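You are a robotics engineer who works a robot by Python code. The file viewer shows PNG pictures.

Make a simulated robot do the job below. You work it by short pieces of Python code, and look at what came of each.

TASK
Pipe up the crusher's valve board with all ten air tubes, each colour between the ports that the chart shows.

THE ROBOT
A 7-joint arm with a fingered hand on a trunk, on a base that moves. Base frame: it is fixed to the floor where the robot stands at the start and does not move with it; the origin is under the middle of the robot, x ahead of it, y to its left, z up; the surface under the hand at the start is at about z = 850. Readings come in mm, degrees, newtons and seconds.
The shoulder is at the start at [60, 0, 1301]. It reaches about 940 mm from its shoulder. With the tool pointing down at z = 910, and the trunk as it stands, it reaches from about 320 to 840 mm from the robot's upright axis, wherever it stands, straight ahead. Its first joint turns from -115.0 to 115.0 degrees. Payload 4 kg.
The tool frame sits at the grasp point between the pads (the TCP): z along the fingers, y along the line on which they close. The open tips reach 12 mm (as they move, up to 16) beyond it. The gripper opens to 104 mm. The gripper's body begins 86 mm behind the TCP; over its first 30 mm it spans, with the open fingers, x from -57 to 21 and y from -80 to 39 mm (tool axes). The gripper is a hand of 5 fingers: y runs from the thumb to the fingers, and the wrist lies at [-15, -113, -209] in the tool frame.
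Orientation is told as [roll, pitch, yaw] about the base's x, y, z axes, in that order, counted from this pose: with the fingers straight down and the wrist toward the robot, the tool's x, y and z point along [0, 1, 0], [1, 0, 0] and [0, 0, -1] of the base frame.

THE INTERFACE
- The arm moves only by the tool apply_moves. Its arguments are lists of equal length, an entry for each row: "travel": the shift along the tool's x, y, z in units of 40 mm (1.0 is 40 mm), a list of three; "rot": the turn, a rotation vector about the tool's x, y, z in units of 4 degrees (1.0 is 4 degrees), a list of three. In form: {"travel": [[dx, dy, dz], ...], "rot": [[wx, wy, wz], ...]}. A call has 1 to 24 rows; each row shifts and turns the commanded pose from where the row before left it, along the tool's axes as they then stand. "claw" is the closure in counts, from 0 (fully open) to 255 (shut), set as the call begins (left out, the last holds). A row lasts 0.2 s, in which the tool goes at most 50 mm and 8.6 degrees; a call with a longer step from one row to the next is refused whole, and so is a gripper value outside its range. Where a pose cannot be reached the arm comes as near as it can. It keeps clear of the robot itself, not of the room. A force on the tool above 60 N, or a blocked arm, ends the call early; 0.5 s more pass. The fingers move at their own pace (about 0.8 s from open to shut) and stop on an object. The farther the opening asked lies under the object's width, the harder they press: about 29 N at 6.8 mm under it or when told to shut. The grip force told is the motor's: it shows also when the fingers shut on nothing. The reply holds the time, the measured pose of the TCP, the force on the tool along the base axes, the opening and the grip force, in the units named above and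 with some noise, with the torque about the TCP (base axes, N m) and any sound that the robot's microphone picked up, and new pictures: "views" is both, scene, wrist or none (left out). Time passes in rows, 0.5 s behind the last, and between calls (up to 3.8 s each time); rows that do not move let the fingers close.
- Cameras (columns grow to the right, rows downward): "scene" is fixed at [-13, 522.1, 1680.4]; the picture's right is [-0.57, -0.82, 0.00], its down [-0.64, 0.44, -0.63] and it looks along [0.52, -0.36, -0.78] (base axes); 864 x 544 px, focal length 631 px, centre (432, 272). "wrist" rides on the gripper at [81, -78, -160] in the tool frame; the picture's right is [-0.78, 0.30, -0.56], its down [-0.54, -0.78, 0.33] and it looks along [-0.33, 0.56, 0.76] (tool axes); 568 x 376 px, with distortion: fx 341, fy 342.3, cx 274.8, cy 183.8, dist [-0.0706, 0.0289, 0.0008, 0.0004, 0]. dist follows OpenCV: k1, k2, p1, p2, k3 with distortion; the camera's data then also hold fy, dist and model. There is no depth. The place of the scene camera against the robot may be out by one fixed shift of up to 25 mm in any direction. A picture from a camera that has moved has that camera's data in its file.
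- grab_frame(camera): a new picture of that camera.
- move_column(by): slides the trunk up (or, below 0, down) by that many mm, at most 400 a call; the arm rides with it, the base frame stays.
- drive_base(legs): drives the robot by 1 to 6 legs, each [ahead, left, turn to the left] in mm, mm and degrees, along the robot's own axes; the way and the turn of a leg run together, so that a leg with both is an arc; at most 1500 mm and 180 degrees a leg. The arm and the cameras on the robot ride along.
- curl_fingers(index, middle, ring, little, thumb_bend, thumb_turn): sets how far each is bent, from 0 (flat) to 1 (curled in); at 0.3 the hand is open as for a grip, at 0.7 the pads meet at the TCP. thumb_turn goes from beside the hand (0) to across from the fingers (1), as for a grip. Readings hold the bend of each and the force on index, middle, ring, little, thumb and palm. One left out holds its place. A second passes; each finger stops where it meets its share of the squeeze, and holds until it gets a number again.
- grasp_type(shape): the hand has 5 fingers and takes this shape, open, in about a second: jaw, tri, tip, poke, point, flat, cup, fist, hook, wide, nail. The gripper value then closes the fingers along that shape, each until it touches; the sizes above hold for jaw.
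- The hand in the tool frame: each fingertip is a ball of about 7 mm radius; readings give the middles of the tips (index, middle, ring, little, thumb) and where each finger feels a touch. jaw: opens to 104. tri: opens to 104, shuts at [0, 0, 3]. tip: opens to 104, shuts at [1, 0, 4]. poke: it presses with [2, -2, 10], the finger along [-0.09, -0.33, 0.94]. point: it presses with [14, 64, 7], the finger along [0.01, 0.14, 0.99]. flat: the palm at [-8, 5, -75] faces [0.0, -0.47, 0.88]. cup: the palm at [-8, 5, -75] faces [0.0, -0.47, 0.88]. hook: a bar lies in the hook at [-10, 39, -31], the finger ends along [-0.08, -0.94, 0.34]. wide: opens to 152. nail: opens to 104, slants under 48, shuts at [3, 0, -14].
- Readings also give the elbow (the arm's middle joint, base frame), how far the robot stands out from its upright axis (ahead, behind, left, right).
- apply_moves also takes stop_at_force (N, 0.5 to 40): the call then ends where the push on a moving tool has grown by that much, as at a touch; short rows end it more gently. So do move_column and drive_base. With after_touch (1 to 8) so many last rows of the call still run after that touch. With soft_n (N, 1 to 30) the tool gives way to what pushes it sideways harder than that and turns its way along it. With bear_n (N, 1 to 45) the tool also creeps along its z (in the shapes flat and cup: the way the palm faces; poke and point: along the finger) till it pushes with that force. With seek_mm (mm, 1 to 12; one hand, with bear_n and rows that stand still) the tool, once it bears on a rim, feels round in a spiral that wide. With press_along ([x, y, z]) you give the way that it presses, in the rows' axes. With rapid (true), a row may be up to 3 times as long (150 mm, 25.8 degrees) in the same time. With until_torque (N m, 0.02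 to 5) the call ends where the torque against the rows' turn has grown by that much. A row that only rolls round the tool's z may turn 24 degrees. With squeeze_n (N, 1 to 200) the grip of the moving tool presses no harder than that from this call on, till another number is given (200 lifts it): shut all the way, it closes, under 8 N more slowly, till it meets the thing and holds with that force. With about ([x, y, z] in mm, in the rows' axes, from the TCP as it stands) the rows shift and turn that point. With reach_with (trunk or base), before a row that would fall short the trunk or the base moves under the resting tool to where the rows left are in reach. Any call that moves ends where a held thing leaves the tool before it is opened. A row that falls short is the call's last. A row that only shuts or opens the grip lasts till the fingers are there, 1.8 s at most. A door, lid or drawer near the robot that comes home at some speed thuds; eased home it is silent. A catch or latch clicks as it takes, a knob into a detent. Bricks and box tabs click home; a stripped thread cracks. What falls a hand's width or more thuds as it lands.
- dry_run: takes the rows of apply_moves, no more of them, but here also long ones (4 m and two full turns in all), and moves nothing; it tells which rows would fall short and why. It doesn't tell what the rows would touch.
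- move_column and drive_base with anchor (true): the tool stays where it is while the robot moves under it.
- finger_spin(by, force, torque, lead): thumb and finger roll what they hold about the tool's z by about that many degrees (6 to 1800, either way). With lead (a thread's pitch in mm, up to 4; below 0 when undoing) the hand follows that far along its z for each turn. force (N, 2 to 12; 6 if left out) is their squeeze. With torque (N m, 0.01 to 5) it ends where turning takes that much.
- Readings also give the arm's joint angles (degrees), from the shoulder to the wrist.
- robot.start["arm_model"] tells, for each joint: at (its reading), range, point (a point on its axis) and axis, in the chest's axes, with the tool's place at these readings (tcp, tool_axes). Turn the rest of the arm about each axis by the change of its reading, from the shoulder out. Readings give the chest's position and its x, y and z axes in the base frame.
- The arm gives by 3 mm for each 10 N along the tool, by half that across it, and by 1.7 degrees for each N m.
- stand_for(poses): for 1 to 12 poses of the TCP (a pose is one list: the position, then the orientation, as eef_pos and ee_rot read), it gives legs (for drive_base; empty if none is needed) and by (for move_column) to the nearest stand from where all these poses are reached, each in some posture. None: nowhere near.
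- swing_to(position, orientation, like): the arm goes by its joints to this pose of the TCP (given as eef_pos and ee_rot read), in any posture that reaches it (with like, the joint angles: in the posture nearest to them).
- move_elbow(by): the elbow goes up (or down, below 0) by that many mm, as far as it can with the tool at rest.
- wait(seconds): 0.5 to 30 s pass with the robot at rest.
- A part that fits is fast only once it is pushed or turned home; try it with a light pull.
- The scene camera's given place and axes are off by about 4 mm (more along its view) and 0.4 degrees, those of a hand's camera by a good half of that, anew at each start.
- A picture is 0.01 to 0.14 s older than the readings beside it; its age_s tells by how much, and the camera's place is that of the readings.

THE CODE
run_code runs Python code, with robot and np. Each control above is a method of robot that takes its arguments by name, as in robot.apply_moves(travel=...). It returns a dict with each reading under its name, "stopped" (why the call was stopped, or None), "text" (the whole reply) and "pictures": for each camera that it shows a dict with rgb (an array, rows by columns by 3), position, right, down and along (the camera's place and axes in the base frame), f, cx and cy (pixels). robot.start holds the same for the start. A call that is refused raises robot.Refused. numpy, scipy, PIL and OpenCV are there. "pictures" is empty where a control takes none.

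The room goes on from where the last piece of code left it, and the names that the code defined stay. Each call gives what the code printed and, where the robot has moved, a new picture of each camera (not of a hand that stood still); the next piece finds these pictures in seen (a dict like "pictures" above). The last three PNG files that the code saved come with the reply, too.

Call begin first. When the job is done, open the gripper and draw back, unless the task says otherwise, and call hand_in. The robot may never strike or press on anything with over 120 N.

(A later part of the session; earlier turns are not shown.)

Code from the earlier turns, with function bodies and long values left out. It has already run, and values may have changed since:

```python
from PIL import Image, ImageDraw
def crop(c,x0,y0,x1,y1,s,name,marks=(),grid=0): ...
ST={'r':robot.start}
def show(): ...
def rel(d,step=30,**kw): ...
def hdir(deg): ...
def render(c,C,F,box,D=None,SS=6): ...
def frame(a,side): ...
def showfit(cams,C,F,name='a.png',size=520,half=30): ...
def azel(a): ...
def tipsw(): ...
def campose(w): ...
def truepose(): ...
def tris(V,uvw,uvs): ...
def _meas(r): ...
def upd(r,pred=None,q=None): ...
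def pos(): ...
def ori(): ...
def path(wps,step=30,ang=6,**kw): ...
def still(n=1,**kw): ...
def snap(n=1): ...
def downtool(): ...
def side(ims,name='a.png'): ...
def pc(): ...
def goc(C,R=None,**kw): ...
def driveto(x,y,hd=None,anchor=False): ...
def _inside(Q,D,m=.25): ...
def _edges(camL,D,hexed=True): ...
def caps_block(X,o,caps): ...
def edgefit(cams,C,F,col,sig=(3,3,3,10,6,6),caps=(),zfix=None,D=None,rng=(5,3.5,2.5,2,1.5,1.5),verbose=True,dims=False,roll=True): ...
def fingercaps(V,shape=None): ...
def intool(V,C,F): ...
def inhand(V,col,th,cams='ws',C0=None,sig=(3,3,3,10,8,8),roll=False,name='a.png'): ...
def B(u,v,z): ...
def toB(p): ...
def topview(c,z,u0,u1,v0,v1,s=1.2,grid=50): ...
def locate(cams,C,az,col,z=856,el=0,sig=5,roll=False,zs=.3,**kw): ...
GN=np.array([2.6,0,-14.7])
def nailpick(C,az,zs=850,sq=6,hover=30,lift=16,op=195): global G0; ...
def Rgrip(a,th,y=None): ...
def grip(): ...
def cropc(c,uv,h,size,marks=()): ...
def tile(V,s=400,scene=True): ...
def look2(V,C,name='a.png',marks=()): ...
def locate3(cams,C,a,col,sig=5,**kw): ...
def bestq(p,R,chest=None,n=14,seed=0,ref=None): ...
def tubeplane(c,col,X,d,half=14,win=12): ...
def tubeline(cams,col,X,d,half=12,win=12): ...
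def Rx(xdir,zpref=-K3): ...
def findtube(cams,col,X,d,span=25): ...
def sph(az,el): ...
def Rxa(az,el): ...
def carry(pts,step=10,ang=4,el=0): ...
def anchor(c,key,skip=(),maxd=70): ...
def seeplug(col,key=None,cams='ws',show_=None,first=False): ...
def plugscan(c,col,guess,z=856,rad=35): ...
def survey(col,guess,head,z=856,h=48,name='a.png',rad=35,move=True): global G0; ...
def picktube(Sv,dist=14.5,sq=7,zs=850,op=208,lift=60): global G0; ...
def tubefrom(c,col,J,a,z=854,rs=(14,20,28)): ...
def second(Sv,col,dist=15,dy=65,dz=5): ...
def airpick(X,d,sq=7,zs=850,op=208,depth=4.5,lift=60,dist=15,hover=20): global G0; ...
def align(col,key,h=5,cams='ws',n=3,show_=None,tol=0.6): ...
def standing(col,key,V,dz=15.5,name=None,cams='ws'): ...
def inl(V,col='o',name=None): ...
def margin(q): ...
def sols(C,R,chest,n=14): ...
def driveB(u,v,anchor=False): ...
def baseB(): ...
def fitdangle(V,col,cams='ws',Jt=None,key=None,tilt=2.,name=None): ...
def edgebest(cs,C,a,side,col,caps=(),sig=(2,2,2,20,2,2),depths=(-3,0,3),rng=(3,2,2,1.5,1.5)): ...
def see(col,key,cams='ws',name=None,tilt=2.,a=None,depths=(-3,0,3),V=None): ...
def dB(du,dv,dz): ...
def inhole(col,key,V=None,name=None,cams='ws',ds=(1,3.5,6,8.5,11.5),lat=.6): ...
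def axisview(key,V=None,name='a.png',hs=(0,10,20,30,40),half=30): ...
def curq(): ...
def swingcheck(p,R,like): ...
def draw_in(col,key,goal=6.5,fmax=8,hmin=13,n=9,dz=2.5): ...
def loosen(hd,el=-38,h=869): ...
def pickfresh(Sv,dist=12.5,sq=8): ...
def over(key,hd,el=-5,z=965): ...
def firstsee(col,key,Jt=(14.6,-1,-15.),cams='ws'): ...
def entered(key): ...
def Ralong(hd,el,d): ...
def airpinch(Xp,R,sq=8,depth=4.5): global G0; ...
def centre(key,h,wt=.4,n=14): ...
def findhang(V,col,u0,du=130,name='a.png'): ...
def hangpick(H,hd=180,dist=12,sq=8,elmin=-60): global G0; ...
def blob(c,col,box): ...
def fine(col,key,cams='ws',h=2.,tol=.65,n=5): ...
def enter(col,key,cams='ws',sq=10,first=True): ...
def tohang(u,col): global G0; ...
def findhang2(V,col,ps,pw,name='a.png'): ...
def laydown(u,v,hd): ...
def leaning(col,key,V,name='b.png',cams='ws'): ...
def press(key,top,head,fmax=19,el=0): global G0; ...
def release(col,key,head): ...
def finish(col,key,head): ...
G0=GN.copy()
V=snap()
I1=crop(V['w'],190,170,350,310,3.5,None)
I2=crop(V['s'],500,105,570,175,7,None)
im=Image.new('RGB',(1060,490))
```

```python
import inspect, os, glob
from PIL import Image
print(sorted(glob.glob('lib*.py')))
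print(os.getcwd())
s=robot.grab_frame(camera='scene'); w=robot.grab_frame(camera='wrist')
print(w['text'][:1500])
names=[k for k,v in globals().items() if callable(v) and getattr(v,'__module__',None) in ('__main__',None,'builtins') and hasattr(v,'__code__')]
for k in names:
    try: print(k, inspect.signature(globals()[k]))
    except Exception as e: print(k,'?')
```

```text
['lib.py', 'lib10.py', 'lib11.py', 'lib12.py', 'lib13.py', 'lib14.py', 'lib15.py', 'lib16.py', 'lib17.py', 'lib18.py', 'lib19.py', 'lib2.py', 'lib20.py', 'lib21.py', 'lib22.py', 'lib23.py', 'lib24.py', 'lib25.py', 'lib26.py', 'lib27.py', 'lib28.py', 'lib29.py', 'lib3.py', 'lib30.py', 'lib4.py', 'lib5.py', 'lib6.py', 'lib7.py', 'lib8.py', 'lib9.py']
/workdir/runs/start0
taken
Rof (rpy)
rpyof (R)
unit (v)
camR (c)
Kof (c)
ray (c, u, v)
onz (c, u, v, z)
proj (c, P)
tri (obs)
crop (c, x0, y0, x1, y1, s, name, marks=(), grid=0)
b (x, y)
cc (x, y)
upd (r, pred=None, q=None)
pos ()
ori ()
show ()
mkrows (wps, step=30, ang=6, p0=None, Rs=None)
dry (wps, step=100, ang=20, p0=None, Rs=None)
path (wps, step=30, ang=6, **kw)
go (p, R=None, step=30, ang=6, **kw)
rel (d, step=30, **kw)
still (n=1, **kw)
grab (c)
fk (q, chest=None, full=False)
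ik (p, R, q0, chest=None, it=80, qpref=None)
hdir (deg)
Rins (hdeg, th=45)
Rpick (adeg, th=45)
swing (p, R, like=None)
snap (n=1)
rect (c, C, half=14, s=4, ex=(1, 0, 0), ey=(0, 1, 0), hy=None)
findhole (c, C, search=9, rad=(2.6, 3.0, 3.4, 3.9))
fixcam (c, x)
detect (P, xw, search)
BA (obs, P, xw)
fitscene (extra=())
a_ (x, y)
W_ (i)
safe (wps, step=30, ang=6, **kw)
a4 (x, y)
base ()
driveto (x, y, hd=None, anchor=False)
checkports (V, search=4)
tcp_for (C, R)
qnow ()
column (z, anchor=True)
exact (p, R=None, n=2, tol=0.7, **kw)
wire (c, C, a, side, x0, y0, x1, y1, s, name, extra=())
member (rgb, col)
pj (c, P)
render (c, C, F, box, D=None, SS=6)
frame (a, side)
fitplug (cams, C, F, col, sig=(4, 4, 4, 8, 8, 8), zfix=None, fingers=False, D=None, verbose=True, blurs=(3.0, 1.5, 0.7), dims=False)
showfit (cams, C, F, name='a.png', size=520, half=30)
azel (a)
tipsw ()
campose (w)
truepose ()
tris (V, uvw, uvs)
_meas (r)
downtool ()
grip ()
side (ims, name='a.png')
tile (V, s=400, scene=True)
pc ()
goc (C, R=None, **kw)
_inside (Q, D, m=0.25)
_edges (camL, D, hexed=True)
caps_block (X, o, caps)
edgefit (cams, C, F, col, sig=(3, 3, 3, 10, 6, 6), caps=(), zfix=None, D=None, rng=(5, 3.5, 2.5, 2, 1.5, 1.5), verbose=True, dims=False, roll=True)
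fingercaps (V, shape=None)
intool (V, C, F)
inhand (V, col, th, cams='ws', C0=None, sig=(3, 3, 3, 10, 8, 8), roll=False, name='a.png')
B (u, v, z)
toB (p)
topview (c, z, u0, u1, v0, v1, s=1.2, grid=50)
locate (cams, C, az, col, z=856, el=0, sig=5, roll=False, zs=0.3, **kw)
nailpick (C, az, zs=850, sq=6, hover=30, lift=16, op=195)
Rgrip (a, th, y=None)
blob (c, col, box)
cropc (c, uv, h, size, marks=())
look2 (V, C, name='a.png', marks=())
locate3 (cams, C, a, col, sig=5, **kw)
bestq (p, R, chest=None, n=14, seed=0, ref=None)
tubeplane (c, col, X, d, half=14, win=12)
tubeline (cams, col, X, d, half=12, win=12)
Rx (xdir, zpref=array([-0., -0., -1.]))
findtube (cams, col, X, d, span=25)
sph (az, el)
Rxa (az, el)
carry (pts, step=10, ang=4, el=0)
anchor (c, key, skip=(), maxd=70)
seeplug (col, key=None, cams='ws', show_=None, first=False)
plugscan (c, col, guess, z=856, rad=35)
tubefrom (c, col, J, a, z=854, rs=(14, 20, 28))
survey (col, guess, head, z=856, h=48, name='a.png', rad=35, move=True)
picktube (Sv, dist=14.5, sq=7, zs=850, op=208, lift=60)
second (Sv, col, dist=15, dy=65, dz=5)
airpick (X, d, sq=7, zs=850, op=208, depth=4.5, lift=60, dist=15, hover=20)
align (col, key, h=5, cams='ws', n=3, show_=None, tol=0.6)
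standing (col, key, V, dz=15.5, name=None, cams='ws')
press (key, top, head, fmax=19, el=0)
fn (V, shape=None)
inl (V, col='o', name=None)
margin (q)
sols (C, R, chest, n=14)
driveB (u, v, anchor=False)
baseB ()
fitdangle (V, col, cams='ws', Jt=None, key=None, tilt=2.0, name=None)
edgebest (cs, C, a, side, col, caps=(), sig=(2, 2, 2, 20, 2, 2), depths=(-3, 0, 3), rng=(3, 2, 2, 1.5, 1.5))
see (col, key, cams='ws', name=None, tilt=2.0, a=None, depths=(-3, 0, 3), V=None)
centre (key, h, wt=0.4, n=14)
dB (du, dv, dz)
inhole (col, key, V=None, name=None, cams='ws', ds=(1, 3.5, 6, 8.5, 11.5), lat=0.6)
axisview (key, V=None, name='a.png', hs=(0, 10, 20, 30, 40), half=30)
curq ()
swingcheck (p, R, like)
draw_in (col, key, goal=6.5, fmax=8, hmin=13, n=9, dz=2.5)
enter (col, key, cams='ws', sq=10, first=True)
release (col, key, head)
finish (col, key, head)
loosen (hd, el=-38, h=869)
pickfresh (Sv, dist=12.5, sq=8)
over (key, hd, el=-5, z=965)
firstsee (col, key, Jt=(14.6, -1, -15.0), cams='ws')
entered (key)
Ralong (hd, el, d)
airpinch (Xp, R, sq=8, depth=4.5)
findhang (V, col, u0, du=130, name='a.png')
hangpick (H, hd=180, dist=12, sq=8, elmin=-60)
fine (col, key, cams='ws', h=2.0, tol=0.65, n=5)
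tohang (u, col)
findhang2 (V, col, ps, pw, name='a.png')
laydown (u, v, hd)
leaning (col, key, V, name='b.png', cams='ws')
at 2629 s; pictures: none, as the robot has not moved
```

```python
import re
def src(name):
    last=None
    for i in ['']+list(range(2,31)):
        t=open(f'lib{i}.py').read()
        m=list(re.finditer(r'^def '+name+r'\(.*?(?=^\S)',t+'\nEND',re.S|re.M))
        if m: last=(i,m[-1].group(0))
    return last
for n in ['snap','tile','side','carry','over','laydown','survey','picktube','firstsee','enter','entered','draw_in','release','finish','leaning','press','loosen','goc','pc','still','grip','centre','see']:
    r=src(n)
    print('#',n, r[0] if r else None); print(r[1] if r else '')
V=snap(); tile(V)
```

```text
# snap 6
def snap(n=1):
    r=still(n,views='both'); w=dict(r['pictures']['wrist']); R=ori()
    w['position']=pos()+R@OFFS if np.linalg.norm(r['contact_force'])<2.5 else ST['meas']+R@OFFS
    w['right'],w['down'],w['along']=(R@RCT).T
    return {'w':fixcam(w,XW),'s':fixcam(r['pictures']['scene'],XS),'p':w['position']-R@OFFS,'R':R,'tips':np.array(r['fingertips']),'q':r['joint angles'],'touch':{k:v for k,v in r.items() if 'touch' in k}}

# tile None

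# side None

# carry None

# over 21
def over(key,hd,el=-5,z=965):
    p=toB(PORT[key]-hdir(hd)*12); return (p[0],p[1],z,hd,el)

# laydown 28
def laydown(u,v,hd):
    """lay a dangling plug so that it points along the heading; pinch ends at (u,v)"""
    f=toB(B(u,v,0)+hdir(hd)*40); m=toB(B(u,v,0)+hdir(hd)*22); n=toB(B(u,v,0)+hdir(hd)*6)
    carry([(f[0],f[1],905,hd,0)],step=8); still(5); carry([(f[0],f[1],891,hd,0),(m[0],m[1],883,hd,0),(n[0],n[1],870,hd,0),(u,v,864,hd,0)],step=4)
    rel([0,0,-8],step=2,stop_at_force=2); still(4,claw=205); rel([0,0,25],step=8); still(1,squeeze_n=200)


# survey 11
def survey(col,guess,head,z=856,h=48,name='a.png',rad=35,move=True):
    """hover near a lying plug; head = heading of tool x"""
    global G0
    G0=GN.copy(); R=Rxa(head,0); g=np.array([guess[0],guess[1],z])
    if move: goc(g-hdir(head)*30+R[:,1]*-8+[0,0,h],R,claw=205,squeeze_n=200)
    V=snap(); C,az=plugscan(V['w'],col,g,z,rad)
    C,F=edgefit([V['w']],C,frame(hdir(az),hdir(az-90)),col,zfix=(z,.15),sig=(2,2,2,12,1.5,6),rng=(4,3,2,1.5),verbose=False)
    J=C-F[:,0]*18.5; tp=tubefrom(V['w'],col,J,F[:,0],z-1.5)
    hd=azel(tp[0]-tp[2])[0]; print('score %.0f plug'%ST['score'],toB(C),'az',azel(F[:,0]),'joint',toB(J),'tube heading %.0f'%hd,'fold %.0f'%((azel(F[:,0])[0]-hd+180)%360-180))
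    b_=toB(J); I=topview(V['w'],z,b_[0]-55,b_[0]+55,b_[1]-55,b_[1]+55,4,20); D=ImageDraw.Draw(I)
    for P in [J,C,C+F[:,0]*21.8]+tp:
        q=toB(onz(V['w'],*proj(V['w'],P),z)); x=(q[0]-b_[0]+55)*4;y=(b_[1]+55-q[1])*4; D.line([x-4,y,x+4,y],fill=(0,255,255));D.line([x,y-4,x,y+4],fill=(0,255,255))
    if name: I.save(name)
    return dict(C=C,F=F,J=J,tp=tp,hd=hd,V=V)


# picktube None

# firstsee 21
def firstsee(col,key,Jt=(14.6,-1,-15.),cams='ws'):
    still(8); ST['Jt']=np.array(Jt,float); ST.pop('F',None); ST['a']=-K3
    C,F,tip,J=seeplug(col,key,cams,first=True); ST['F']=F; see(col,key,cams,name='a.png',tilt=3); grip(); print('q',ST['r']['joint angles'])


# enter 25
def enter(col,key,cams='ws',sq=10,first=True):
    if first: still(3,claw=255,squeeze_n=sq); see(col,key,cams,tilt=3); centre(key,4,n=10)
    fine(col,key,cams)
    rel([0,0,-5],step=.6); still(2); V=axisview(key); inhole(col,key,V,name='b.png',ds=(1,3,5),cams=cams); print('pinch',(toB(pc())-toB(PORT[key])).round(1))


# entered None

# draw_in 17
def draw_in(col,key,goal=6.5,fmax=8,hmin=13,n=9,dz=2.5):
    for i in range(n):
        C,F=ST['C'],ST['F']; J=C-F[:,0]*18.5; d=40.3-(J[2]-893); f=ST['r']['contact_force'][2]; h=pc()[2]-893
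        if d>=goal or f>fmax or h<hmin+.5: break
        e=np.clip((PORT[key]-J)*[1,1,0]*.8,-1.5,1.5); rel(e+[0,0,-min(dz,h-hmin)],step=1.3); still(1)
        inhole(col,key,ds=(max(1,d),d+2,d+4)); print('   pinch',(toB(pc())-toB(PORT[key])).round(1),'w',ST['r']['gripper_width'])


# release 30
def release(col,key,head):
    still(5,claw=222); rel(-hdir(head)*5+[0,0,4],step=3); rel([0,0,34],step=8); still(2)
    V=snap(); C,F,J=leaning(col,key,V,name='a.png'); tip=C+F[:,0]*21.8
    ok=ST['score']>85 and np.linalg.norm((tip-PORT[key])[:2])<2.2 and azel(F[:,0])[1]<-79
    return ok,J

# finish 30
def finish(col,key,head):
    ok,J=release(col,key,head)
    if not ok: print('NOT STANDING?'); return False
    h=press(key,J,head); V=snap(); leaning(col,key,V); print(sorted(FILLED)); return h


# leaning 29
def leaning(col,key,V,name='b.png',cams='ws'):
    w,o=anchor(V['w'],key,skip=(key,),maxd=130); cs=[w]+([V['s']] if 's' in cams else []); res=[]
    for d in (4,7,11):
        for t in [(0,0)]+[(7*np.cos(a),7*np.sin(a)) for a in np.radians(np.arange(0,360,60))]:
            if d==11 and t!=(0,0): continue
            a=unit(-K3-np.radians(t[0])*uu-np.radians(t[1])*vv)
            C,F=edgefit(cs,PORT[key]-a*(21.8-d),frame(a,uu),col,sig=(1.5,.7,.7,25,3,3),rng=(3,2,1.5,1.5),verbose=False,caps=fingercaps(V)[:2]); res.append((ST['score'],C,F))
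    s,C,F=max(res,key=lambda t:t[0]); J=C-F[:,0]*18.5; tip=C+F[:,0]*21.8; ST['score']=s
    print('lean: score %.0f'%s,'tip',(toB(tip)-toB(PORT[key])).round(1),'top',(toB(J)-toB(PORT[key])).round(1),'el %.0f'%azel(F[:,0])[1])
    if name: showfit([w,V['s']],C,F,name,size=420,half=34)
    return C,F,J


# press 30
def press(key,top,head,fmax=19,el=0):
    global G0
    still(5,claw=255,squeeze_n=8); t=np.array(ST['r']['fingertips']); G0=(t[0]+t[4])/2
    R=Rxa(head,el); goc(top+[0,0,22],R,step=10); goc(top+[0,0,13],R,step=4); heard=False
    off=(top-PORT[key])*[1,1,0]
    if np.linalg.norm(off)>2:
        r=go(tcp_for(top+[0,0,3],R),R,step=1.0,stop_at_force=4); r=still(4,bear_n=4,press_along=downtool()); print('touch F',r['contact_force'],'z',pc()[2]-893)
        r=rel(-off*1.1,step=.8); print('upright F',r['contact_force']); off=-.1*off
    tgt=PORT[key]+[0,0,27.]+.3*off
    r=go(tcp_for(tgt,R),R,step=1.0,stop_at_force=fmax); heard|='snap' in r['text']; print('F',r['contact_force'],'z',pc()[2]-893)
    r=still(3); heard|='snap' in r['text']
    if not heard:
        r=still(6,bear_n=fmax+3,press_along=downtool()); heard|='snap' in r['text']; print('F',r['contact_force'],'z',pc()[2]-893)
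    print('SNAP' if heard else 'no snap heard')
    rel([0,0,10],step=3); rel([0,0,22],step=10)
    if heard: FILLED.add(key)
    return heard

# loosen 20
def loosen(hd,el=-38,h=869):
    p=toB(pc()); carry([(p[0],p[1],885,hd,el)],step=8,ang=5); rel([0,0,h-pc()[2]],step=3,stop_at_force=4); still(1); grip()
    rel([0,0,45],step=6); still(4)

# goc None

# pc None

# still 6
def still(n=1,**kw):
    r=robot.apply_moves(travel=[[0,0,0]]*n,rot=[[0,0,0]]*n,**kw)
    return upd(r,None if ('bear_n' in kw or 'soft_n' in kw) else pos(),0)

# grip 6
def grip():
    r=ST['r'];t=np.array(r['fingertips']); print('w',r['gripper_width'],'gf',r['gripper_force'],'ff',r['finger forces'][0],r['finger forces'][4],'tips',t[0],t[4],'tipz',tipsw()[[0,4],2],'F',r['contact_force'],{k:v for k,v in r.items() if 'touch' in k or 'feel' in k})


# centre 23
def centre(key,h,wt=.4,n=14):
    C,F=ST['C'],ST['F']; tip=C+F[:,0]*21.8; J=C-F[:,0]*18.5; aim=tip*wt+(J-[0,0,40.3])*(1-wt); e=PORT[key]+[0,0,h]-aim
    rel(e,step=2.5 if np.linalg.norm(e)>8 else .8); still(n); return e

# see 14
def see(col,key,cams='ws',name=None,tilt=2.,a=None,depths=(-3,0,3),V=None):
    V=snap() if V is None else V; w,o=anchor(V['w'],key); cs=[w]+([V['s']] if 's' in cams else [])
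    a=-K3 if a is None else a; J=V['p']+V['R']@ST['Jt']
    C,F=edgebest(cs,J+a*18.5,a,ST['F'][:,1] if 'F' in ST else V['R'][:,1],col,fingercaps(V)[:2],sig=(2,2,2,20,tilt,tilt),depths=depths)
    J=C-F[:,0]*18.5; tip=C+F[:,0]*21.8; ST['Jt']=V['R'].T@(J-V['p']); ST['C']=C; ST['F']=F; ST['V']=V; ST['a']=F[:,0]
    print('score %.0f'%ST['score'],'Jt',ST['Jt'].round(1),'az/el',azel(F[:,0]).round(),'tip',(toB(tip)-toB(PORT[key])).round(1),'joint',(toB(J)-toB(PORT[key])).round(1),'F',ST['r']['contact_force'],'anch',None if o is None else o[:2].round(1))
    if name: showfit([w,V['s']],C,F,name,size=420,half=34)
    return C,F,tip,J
at 2631 s; pictures: scene, wrist
```

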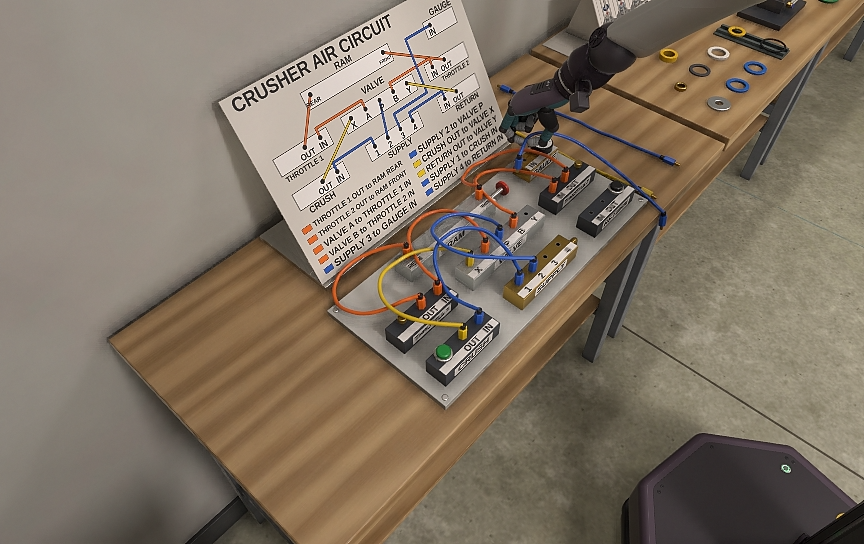

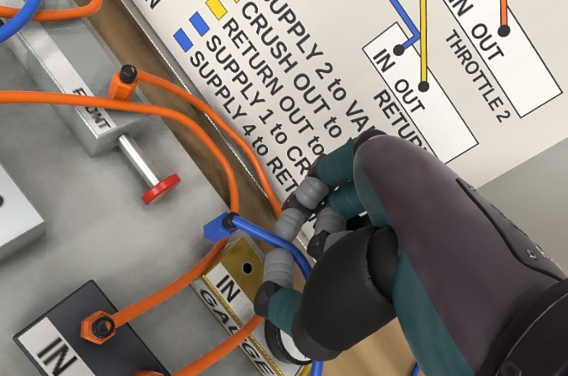

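```python
a=Image.fromarray(V['w']['rgb']).crop((180,150,380,330)).resize((800,720),Image.BICUBIC); a.save('a.png')
b_=Image.fromarray(V['s']['rgb']).crop((470,70,700,250)).resize((920,720),Image.BICUBIC); b_.save('b.png')
grip(); print(toB(pc()), G0, GN, ST['r']['joint angles'], ST['r']['contact_force'])
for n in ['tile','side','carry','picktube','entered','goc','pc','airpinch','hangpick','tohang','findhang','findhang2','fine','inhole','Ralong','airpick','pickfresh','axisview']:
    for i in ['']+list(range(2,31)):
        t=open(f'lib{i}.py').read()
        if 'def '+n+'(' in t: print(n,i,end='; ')
```

```text
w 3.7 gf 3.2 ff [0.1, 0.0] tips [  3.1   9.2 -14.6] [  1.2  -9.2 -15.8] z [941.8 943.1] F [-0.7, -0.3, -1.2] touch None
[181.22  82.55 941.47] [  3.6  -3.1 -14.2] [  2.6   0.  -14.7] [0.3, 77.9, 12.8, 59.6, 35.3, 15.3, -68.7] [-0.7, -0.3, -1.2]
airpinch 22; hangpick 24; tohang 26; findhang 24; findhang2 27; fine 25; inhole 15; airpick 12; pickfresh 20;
at 2631 s; pictures: a.png, b.png
```

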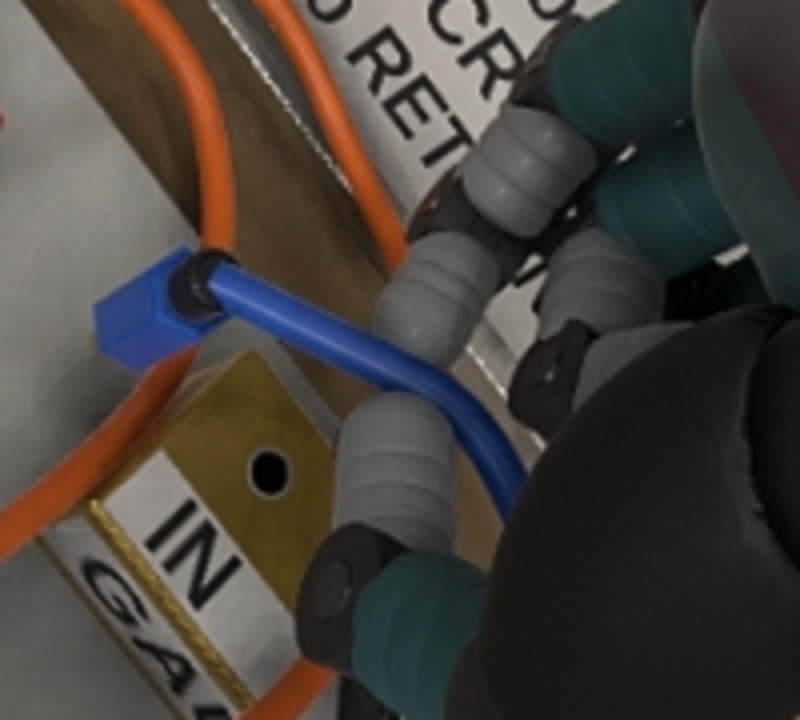

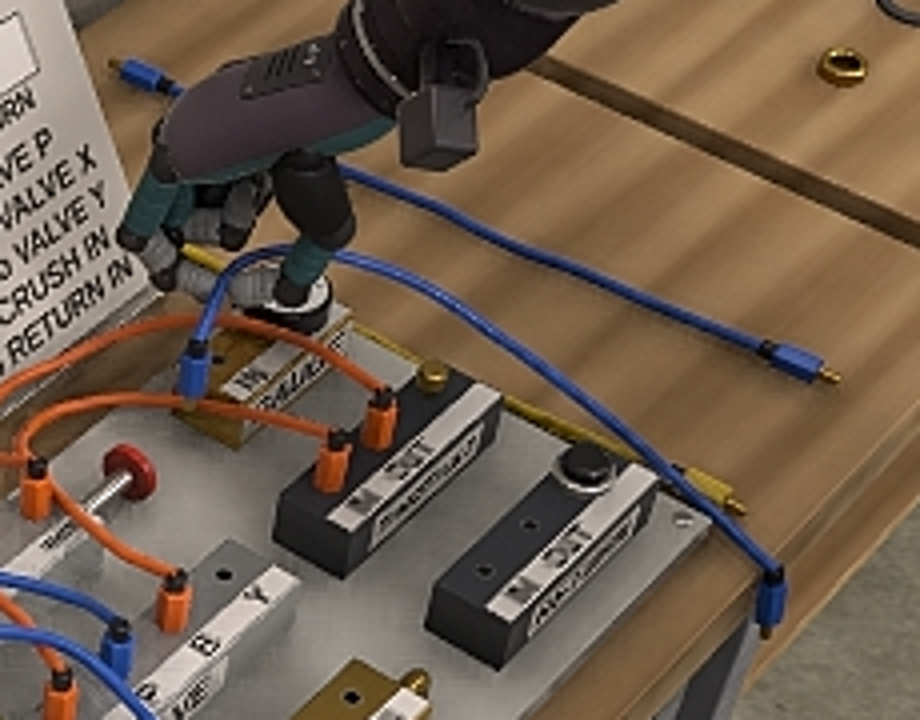

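```python
I=topview(V['s'],853,100,560,-220,360,1.6,50); I.save('a.png')
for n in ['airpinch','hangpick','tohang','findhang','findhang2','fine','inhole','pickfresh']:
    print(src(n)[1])
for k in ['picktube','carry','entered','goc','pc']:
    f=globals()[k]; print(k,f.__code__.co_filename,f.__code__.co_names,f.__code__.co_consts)
```

```text
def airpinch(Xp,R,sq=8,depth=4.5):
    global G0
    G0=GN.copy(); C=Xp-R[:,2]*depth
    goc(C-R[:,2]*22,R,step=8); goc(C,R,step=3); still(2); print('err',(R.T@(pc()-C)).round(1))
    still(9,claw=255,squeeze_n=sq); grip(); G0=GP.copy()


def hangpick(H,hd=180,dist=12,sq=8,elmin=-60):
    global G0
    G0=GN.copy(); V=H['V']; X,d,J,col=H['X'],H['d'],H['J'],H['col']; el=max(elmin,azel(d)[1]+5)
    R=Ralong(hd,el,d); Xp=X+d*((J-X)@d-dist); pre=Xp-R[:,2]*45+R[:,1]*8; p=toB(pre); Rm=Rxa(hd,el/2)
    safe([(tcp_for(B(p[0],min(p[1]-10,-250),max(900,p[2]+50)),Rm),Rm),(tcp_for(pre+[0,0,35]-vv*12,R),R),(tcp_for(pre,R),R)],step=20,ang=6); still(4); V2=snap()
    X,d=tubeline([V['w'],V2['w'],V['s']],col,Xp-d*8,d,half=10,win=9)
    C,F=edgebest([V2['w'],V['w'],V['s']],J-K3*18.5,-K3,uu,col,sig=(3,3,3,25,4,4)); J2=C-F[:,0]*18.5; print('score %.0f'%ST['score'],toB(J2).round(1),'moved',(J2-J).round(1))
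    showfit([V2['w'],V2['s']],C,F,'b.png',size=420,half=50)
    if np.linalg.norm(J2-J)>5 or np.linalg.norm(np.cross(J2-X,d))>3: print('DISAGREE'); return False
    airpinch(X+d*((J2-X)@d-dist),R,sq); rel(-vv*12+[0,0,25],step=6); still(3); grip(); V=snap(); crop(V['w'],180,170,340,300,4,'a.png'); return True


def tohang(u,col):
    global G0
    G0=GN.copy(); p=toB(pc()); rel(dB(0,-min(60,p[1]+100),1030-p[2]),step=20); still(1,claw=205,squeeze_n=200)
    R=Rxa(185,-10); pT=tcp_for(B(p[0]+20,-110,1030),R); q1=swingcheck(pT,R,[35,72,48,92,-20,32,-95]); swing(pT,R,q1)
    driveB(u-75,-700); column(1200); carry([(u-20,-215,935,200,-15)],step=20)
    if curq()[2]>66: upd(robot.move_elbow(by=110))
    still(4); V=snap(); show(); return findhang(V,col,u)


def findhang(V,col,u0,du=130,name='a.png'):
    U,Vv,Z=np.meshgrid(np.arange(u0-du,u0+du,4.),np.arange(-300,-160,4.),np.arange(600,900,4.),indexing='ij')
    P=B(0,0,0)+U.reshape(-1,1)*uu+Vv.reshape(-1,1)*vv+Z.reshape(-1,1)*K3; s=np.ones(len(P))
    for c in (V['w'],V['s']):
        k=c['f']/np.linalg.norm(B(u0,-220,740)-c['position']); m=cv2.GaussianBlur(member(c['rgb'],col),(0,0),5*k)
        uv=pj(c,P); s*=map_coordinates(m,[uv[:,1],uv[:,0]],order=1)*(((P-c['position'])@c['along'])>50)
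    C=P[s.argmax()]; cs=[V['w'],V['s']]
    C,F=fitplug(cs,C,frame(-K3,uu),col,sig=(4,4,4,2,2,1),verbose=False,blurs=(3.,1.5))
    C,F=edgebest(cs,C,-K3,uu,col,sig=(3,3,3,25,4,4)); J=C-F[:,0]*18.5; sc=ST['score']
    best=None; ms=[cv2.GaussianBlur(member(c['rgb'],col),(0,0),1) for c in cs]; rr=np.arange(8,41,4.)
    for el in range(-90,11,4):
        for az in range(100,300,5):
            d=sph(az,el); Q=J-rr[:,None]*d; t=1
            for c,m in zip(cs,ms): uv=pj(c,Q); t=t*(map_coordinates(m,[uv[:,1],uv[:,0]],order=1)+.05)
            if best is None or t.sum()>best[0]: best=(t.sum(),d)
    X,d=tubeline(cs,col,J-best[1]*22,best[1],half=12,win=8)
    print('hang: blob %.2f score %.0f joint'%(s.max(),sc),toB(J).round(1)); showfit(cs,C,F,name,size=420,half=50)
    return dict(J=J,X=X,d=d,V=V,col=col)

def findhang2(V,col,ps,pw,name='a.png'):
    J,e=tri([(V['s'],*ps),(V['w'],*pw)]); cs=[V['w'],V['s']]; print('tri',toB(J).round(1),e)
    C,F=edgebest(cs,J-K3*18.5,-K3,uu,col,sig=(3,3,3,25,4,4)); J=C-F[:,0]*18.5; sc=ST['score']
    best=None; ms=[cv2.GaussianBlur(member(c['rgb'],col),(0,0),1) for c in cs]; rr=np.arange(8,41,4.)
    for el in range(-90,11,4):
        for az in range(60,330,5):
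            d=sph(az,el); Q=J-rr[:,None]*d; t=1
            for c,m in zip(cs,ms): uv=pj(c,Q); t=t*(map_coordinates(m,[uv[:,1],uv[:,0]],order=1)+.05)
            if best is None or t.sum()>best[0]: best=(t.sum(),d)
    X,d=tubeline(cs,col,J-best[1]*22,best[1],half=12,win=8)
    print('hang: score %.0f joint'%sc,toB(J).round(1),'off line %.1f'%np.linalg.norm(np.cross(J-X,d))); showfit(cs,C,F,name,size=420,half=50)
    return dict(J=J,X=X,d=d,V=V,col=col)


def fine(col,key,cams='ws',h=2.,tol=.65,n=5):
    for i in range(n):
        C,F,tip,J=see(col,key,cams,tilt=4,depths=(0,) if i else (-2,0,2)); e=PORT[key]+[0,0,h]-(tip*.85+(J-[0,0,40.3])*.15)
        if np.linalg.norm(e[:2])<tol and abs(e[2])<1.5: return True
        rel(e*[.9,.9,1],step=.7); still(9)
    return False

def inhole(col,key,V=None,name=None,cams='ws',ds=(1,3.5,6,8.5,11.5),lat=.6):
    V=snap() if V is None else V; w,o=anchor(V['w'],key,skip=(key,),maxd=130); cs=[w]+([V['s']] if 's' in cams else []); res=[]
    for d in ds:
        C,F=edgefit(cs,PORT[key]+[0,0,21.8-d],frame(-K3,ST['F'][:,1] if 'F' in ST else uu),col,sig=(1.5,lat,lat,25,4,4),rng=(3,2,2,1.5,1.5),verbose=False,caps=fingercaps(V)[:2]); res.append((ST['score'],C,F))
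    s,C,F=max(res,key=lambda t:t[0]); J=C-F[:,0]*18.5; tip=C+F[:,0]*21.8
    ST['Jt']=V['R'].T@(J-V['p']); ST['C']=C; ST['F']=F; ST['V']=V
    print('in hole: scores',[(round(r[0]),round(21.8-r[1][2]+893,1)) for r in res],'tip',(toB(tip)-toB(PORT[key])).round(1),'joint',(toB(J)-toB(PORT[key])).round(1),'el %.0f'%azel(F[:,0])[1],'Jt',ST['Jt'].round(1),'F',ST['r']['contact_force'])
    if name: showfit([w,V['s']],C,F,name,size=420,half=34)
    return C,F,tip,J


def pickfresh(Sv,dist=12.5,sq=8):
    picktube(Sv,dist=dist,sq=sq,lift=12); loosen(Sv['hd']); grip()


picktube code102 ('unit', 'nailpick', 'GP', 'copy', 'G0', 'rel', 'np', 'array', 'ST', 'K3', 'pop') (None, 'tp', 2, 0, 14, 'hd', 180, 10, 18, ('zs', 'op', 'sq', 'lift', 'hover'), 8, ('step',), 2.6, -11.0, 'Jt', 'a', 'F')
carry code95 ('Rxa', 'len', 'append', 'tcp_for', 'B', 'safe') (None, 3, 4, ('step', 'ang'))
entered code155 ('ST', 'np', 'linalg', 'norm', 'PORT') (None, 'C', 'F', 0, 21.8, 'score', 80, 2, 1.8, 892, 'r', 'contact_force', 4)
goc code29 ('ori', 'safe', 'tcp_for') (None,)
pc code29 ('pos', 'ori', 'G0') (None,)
at 2631 s; pictures: a.png
```

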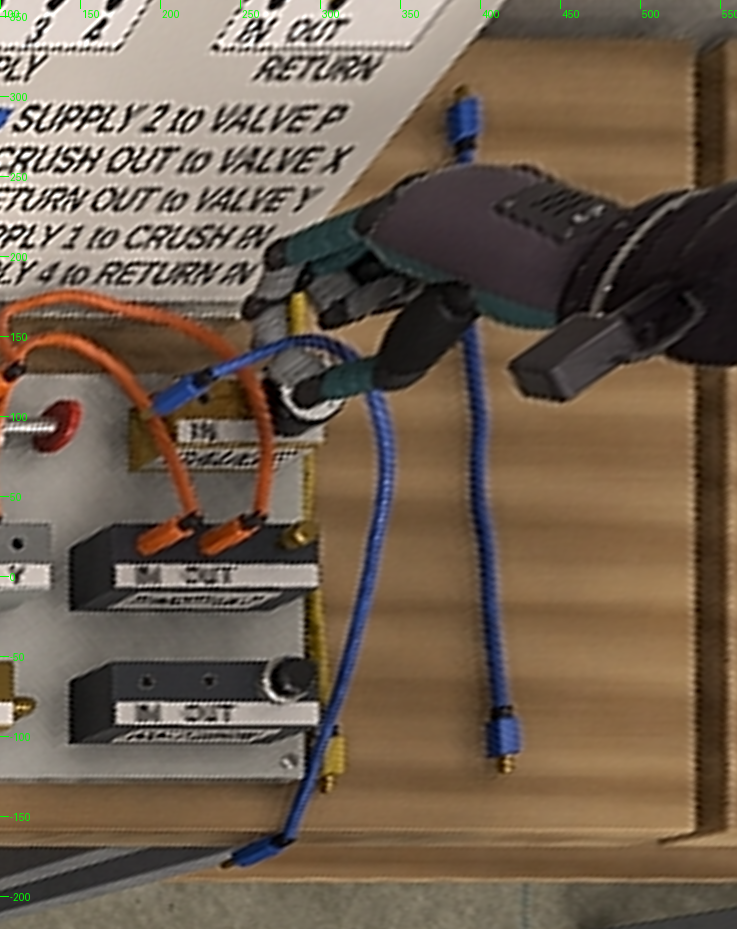

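```python
carry([(185,83,972,126,0)],step=6); still(3); V=snap(); 
carry([(280,92,975,126,0)],step=7); still(3); V2=snap()
side([Image.fromarray(V['w']['rgb']),Image.fromarray(V2['w']['rgb'])]); grip()
```

```text
w 3.7 gf 3.6 ff [0.0, 0.1] tips [  3.1   9.2 -14.6] [  1.2  -9.2 -15.8] z [975.  976.1] F [-0.7, -0.2, -0.2] touch None
at 2640 s; pictures: scene, wrist, a.png
```

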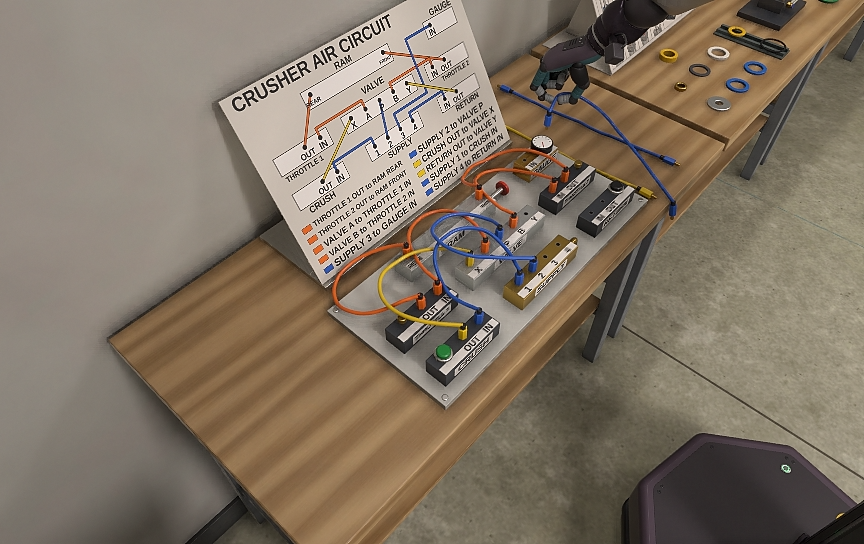

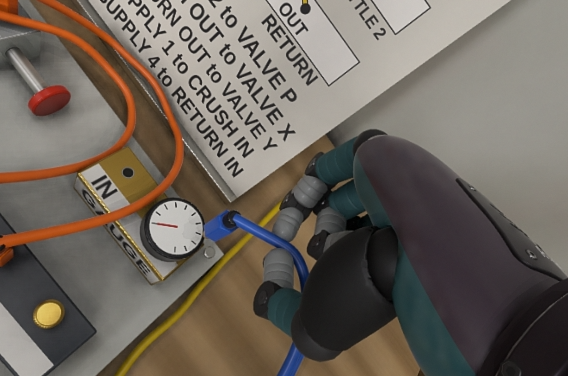

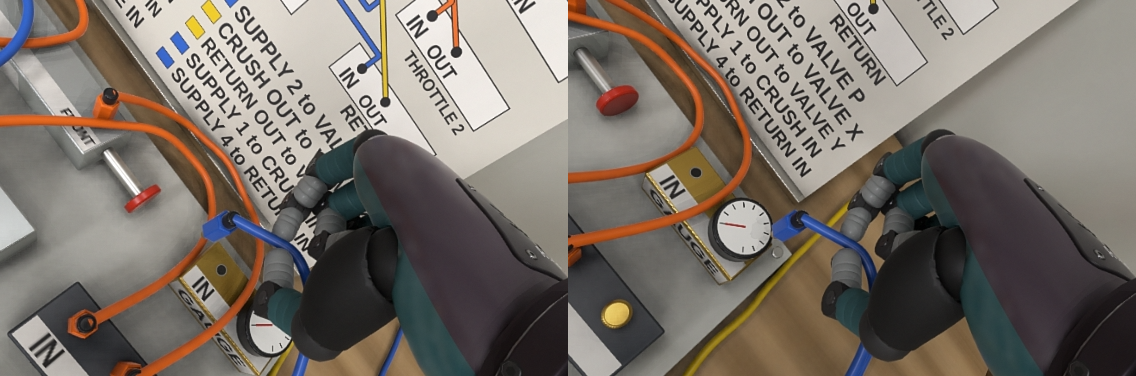

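```python
carry([(345,125,965,118,0)],step=7); still(2)
carry([(335,118,925,115,0)],step=7); still(3); V=snap(); grip()
crop(V['s'],480,60,720,240,4,'a.png')
```

```text
w 3.3 gf 3.8 ff [0.0, 0.1] tips [  3.5   8.  -13.7] [  1.2  -9.2 -15.8] z [924.2 926.4] F [-0.4, 0.6, 0.5] touch None
at 2648 s; pictures: scene, wrist, a.png
```

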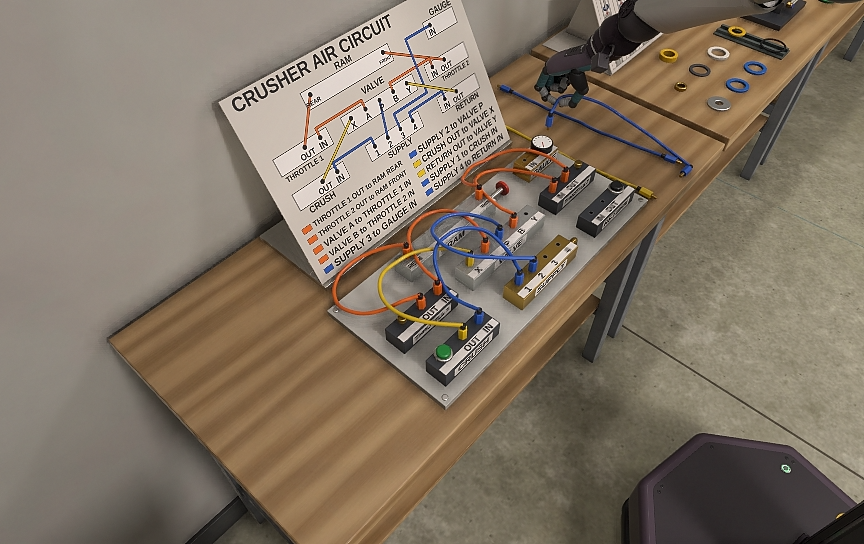

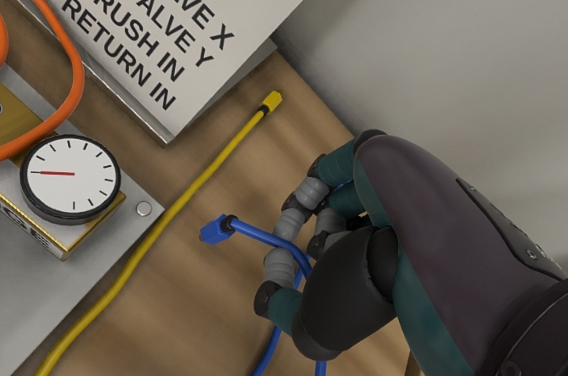

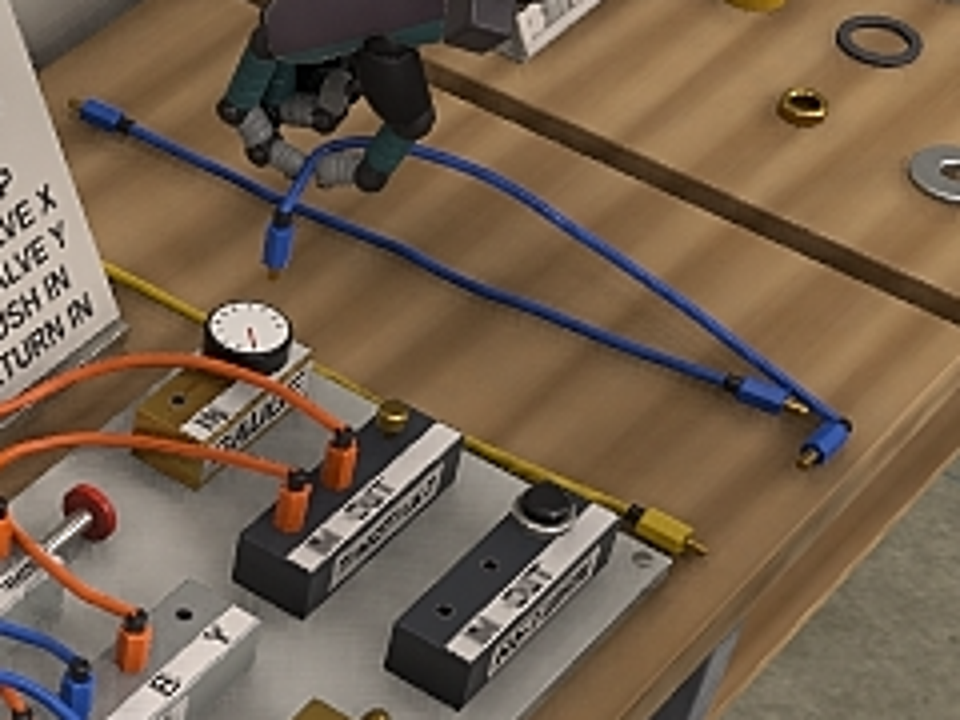

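```python
hd=115
def at(u,v,k): 
    p=toB(B(u,v,0)+hdir(hd)*k); return p[0],p[1]
u0,v0=368,125
carry([(*at(u0,v0,36),905,hd,0)],step=6); still(3)
carry([(*at(u0,v0,36),893,hd,0),(*at(u0,v0,20),885,hd,0),(*at(u0,v0,6),872,hd,0),(u0,v0,866,hd,0)],step=4); still(2); V=snap(); grip()
crop(V['s'],480,60,720,240,4,'a.png')
```

```text
w 3.6 gf 3.8 ff [0.1, 0.1] tips [  3.5   8.  -13.7] [  1.2  -9.2 -15.8] z [865.3 867.5] F [0.1, 0.5, 0.1] touch None
at 2656 s; pictures: scene, wrist, a.png
```

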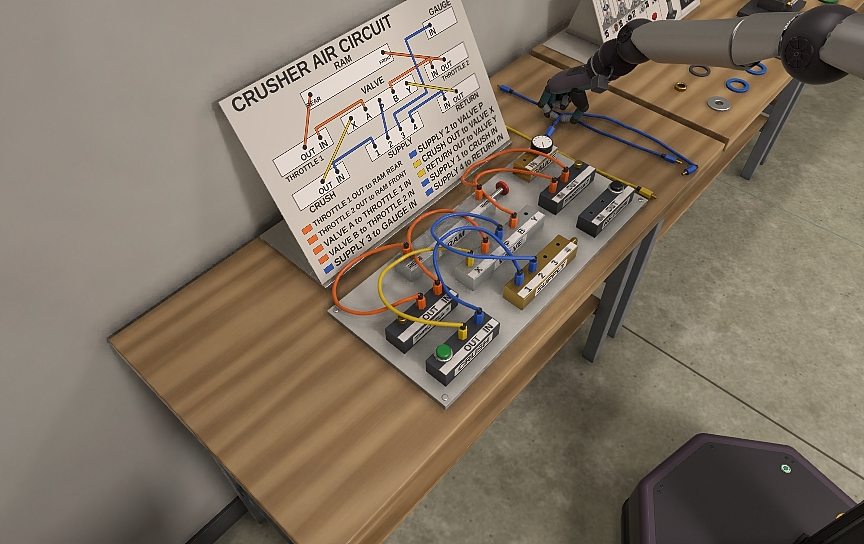

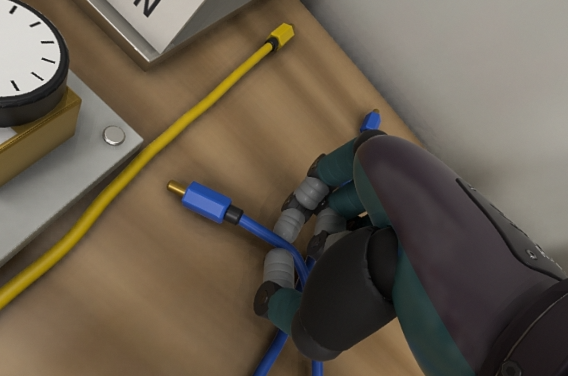

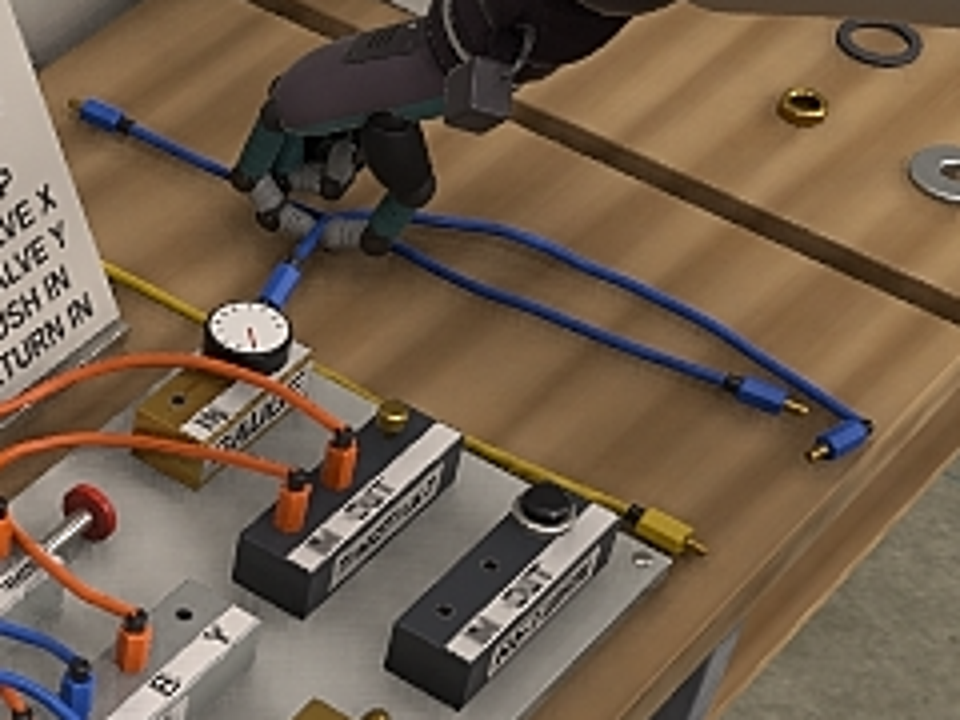

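```python
rel([0,0,-4],step=2,stop_at_force=2); still(5,claw=205); rel([0,0,28],step=7); still(2,squeeze_n=200)
g=B(*at(u0,v0,45),856)
Sv=survey('b',g,115,rad=35)
```

```text
score 83 plug [331.55 134.6  855.99] az [145.6   0.6] joint [345.11 147.18 855.79] tube heading 80 fold 65
at 2663 s; pictures: scene, wrist, a.png
```

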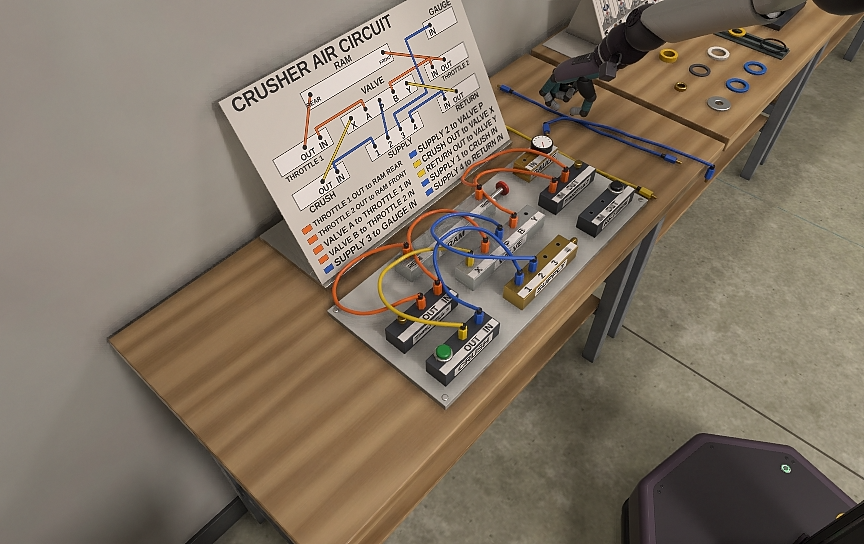

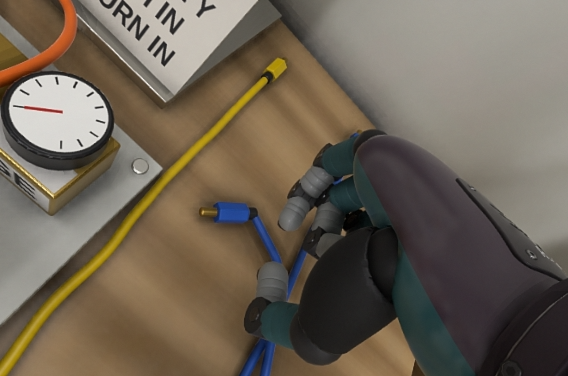

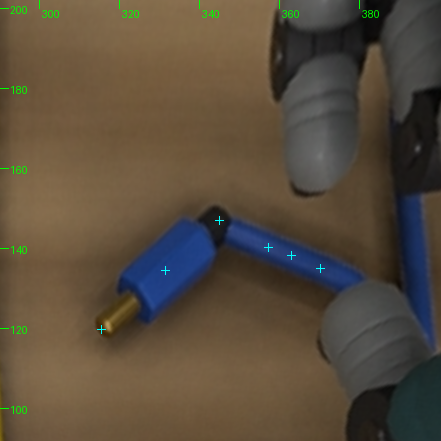

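```python
picktube(Sv,dist=12.5,sq=8,lift=60); still(3); grip(); V=snap(); crop(V['w'],180,170,340,300,4,'a.png'); print(toB(pc()),ST['r']['joint angles'])
```

```text
STOPPED: stopped in row 7: the force on the tool changed by as much as was asked; the commanded pose now lies on the ro
w 19.2 gf 0.0 ff [1.6, 0.9] tips [  3.4  16.6 -13.7] [  2.7 -17.3 -15. ] z [856.5 857.6] F [0.0, 0.9, 2.4] touch [[6.0, 12.2, -7.2], [2.8, -16.4, -7.2]]
w 0.8 gf 8.3 ff [3.6, 0.1] tips [  3.4   6.7 -13. ] [  2.6 -11.3 -14.7] z [856.3 857.9] F [-0.5, -0.5, 3.6] touch [[7.4, 10.3, -6.0]]
w 0.8 gf 7.7 ff [0.0, 0.1] tips [  3.4   6.7 -13. ] [  2.2 -10.6 -13.9] z [864.9 865.7] F [0.2, -0.1, -0.2] touch None
w 0.8 gf 8.0 ff [0.1, 0.0] tips [  3.4   6.7 -13. ] [  2.2 -10.6 -13.9] z [924.5 925.3] F [0.1, -1.0, 0.6] touch None
[358.07 141.79 921.98] [-7.6, 91.3, -27.9, 36.4, 36.8, 20.0, -4.0]
at 2682 s; pictures: scene, wrist, a.png
```

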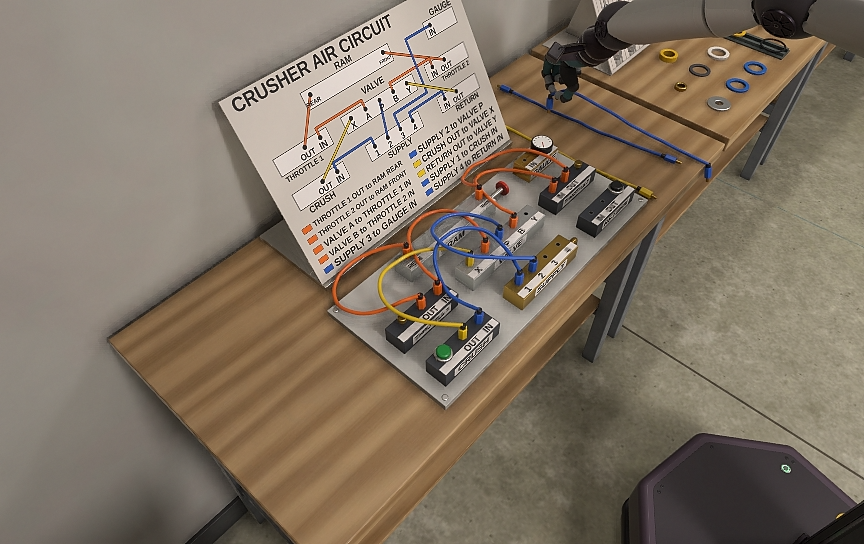

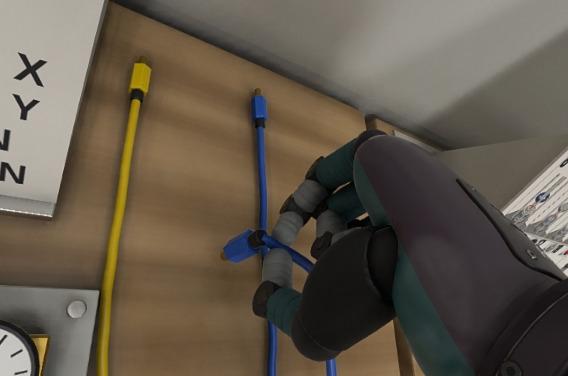

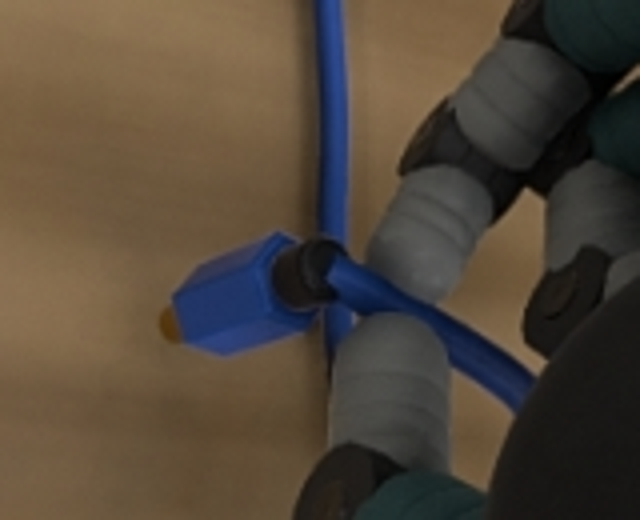

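```python
carry([(345,130,975,90,-3),(270,100,980,112,-5),over('G',126)],step=9)
firstsee('b','G')
```

```text
anchor [-0.54 -0.66  0.  ]
score 116 Jt [ 15.06  -0.82 -15.19] az/el [206.8 -87. ] tip-port(uvz) [ 0.17 -3.32 37.03] joint [-0.34 -1.26 77.28]
score 119 Jt [ 14.5  -0.4 -14.1] az/el [146. -87.] tip [-1.3 -1.9 36. ] joint [ 0.1 -0.6 76.2] F [0.0, 0.4, -0.4] anch [-0.5 -0.6]
w 0.7 gf 7.6 ff [0.1, 0.0] tips [  3.4   6.7 -13. ] [  1.8  -9.6 -13.1] z [969.1 969.3] F [0.0, 0.4, -0.4] touch None
q [1.8, 74.1, 14.9, 63.1, 21.4, 11.1, -59.1]
at 2697 s; pictures: scene, wrist, a.png
```

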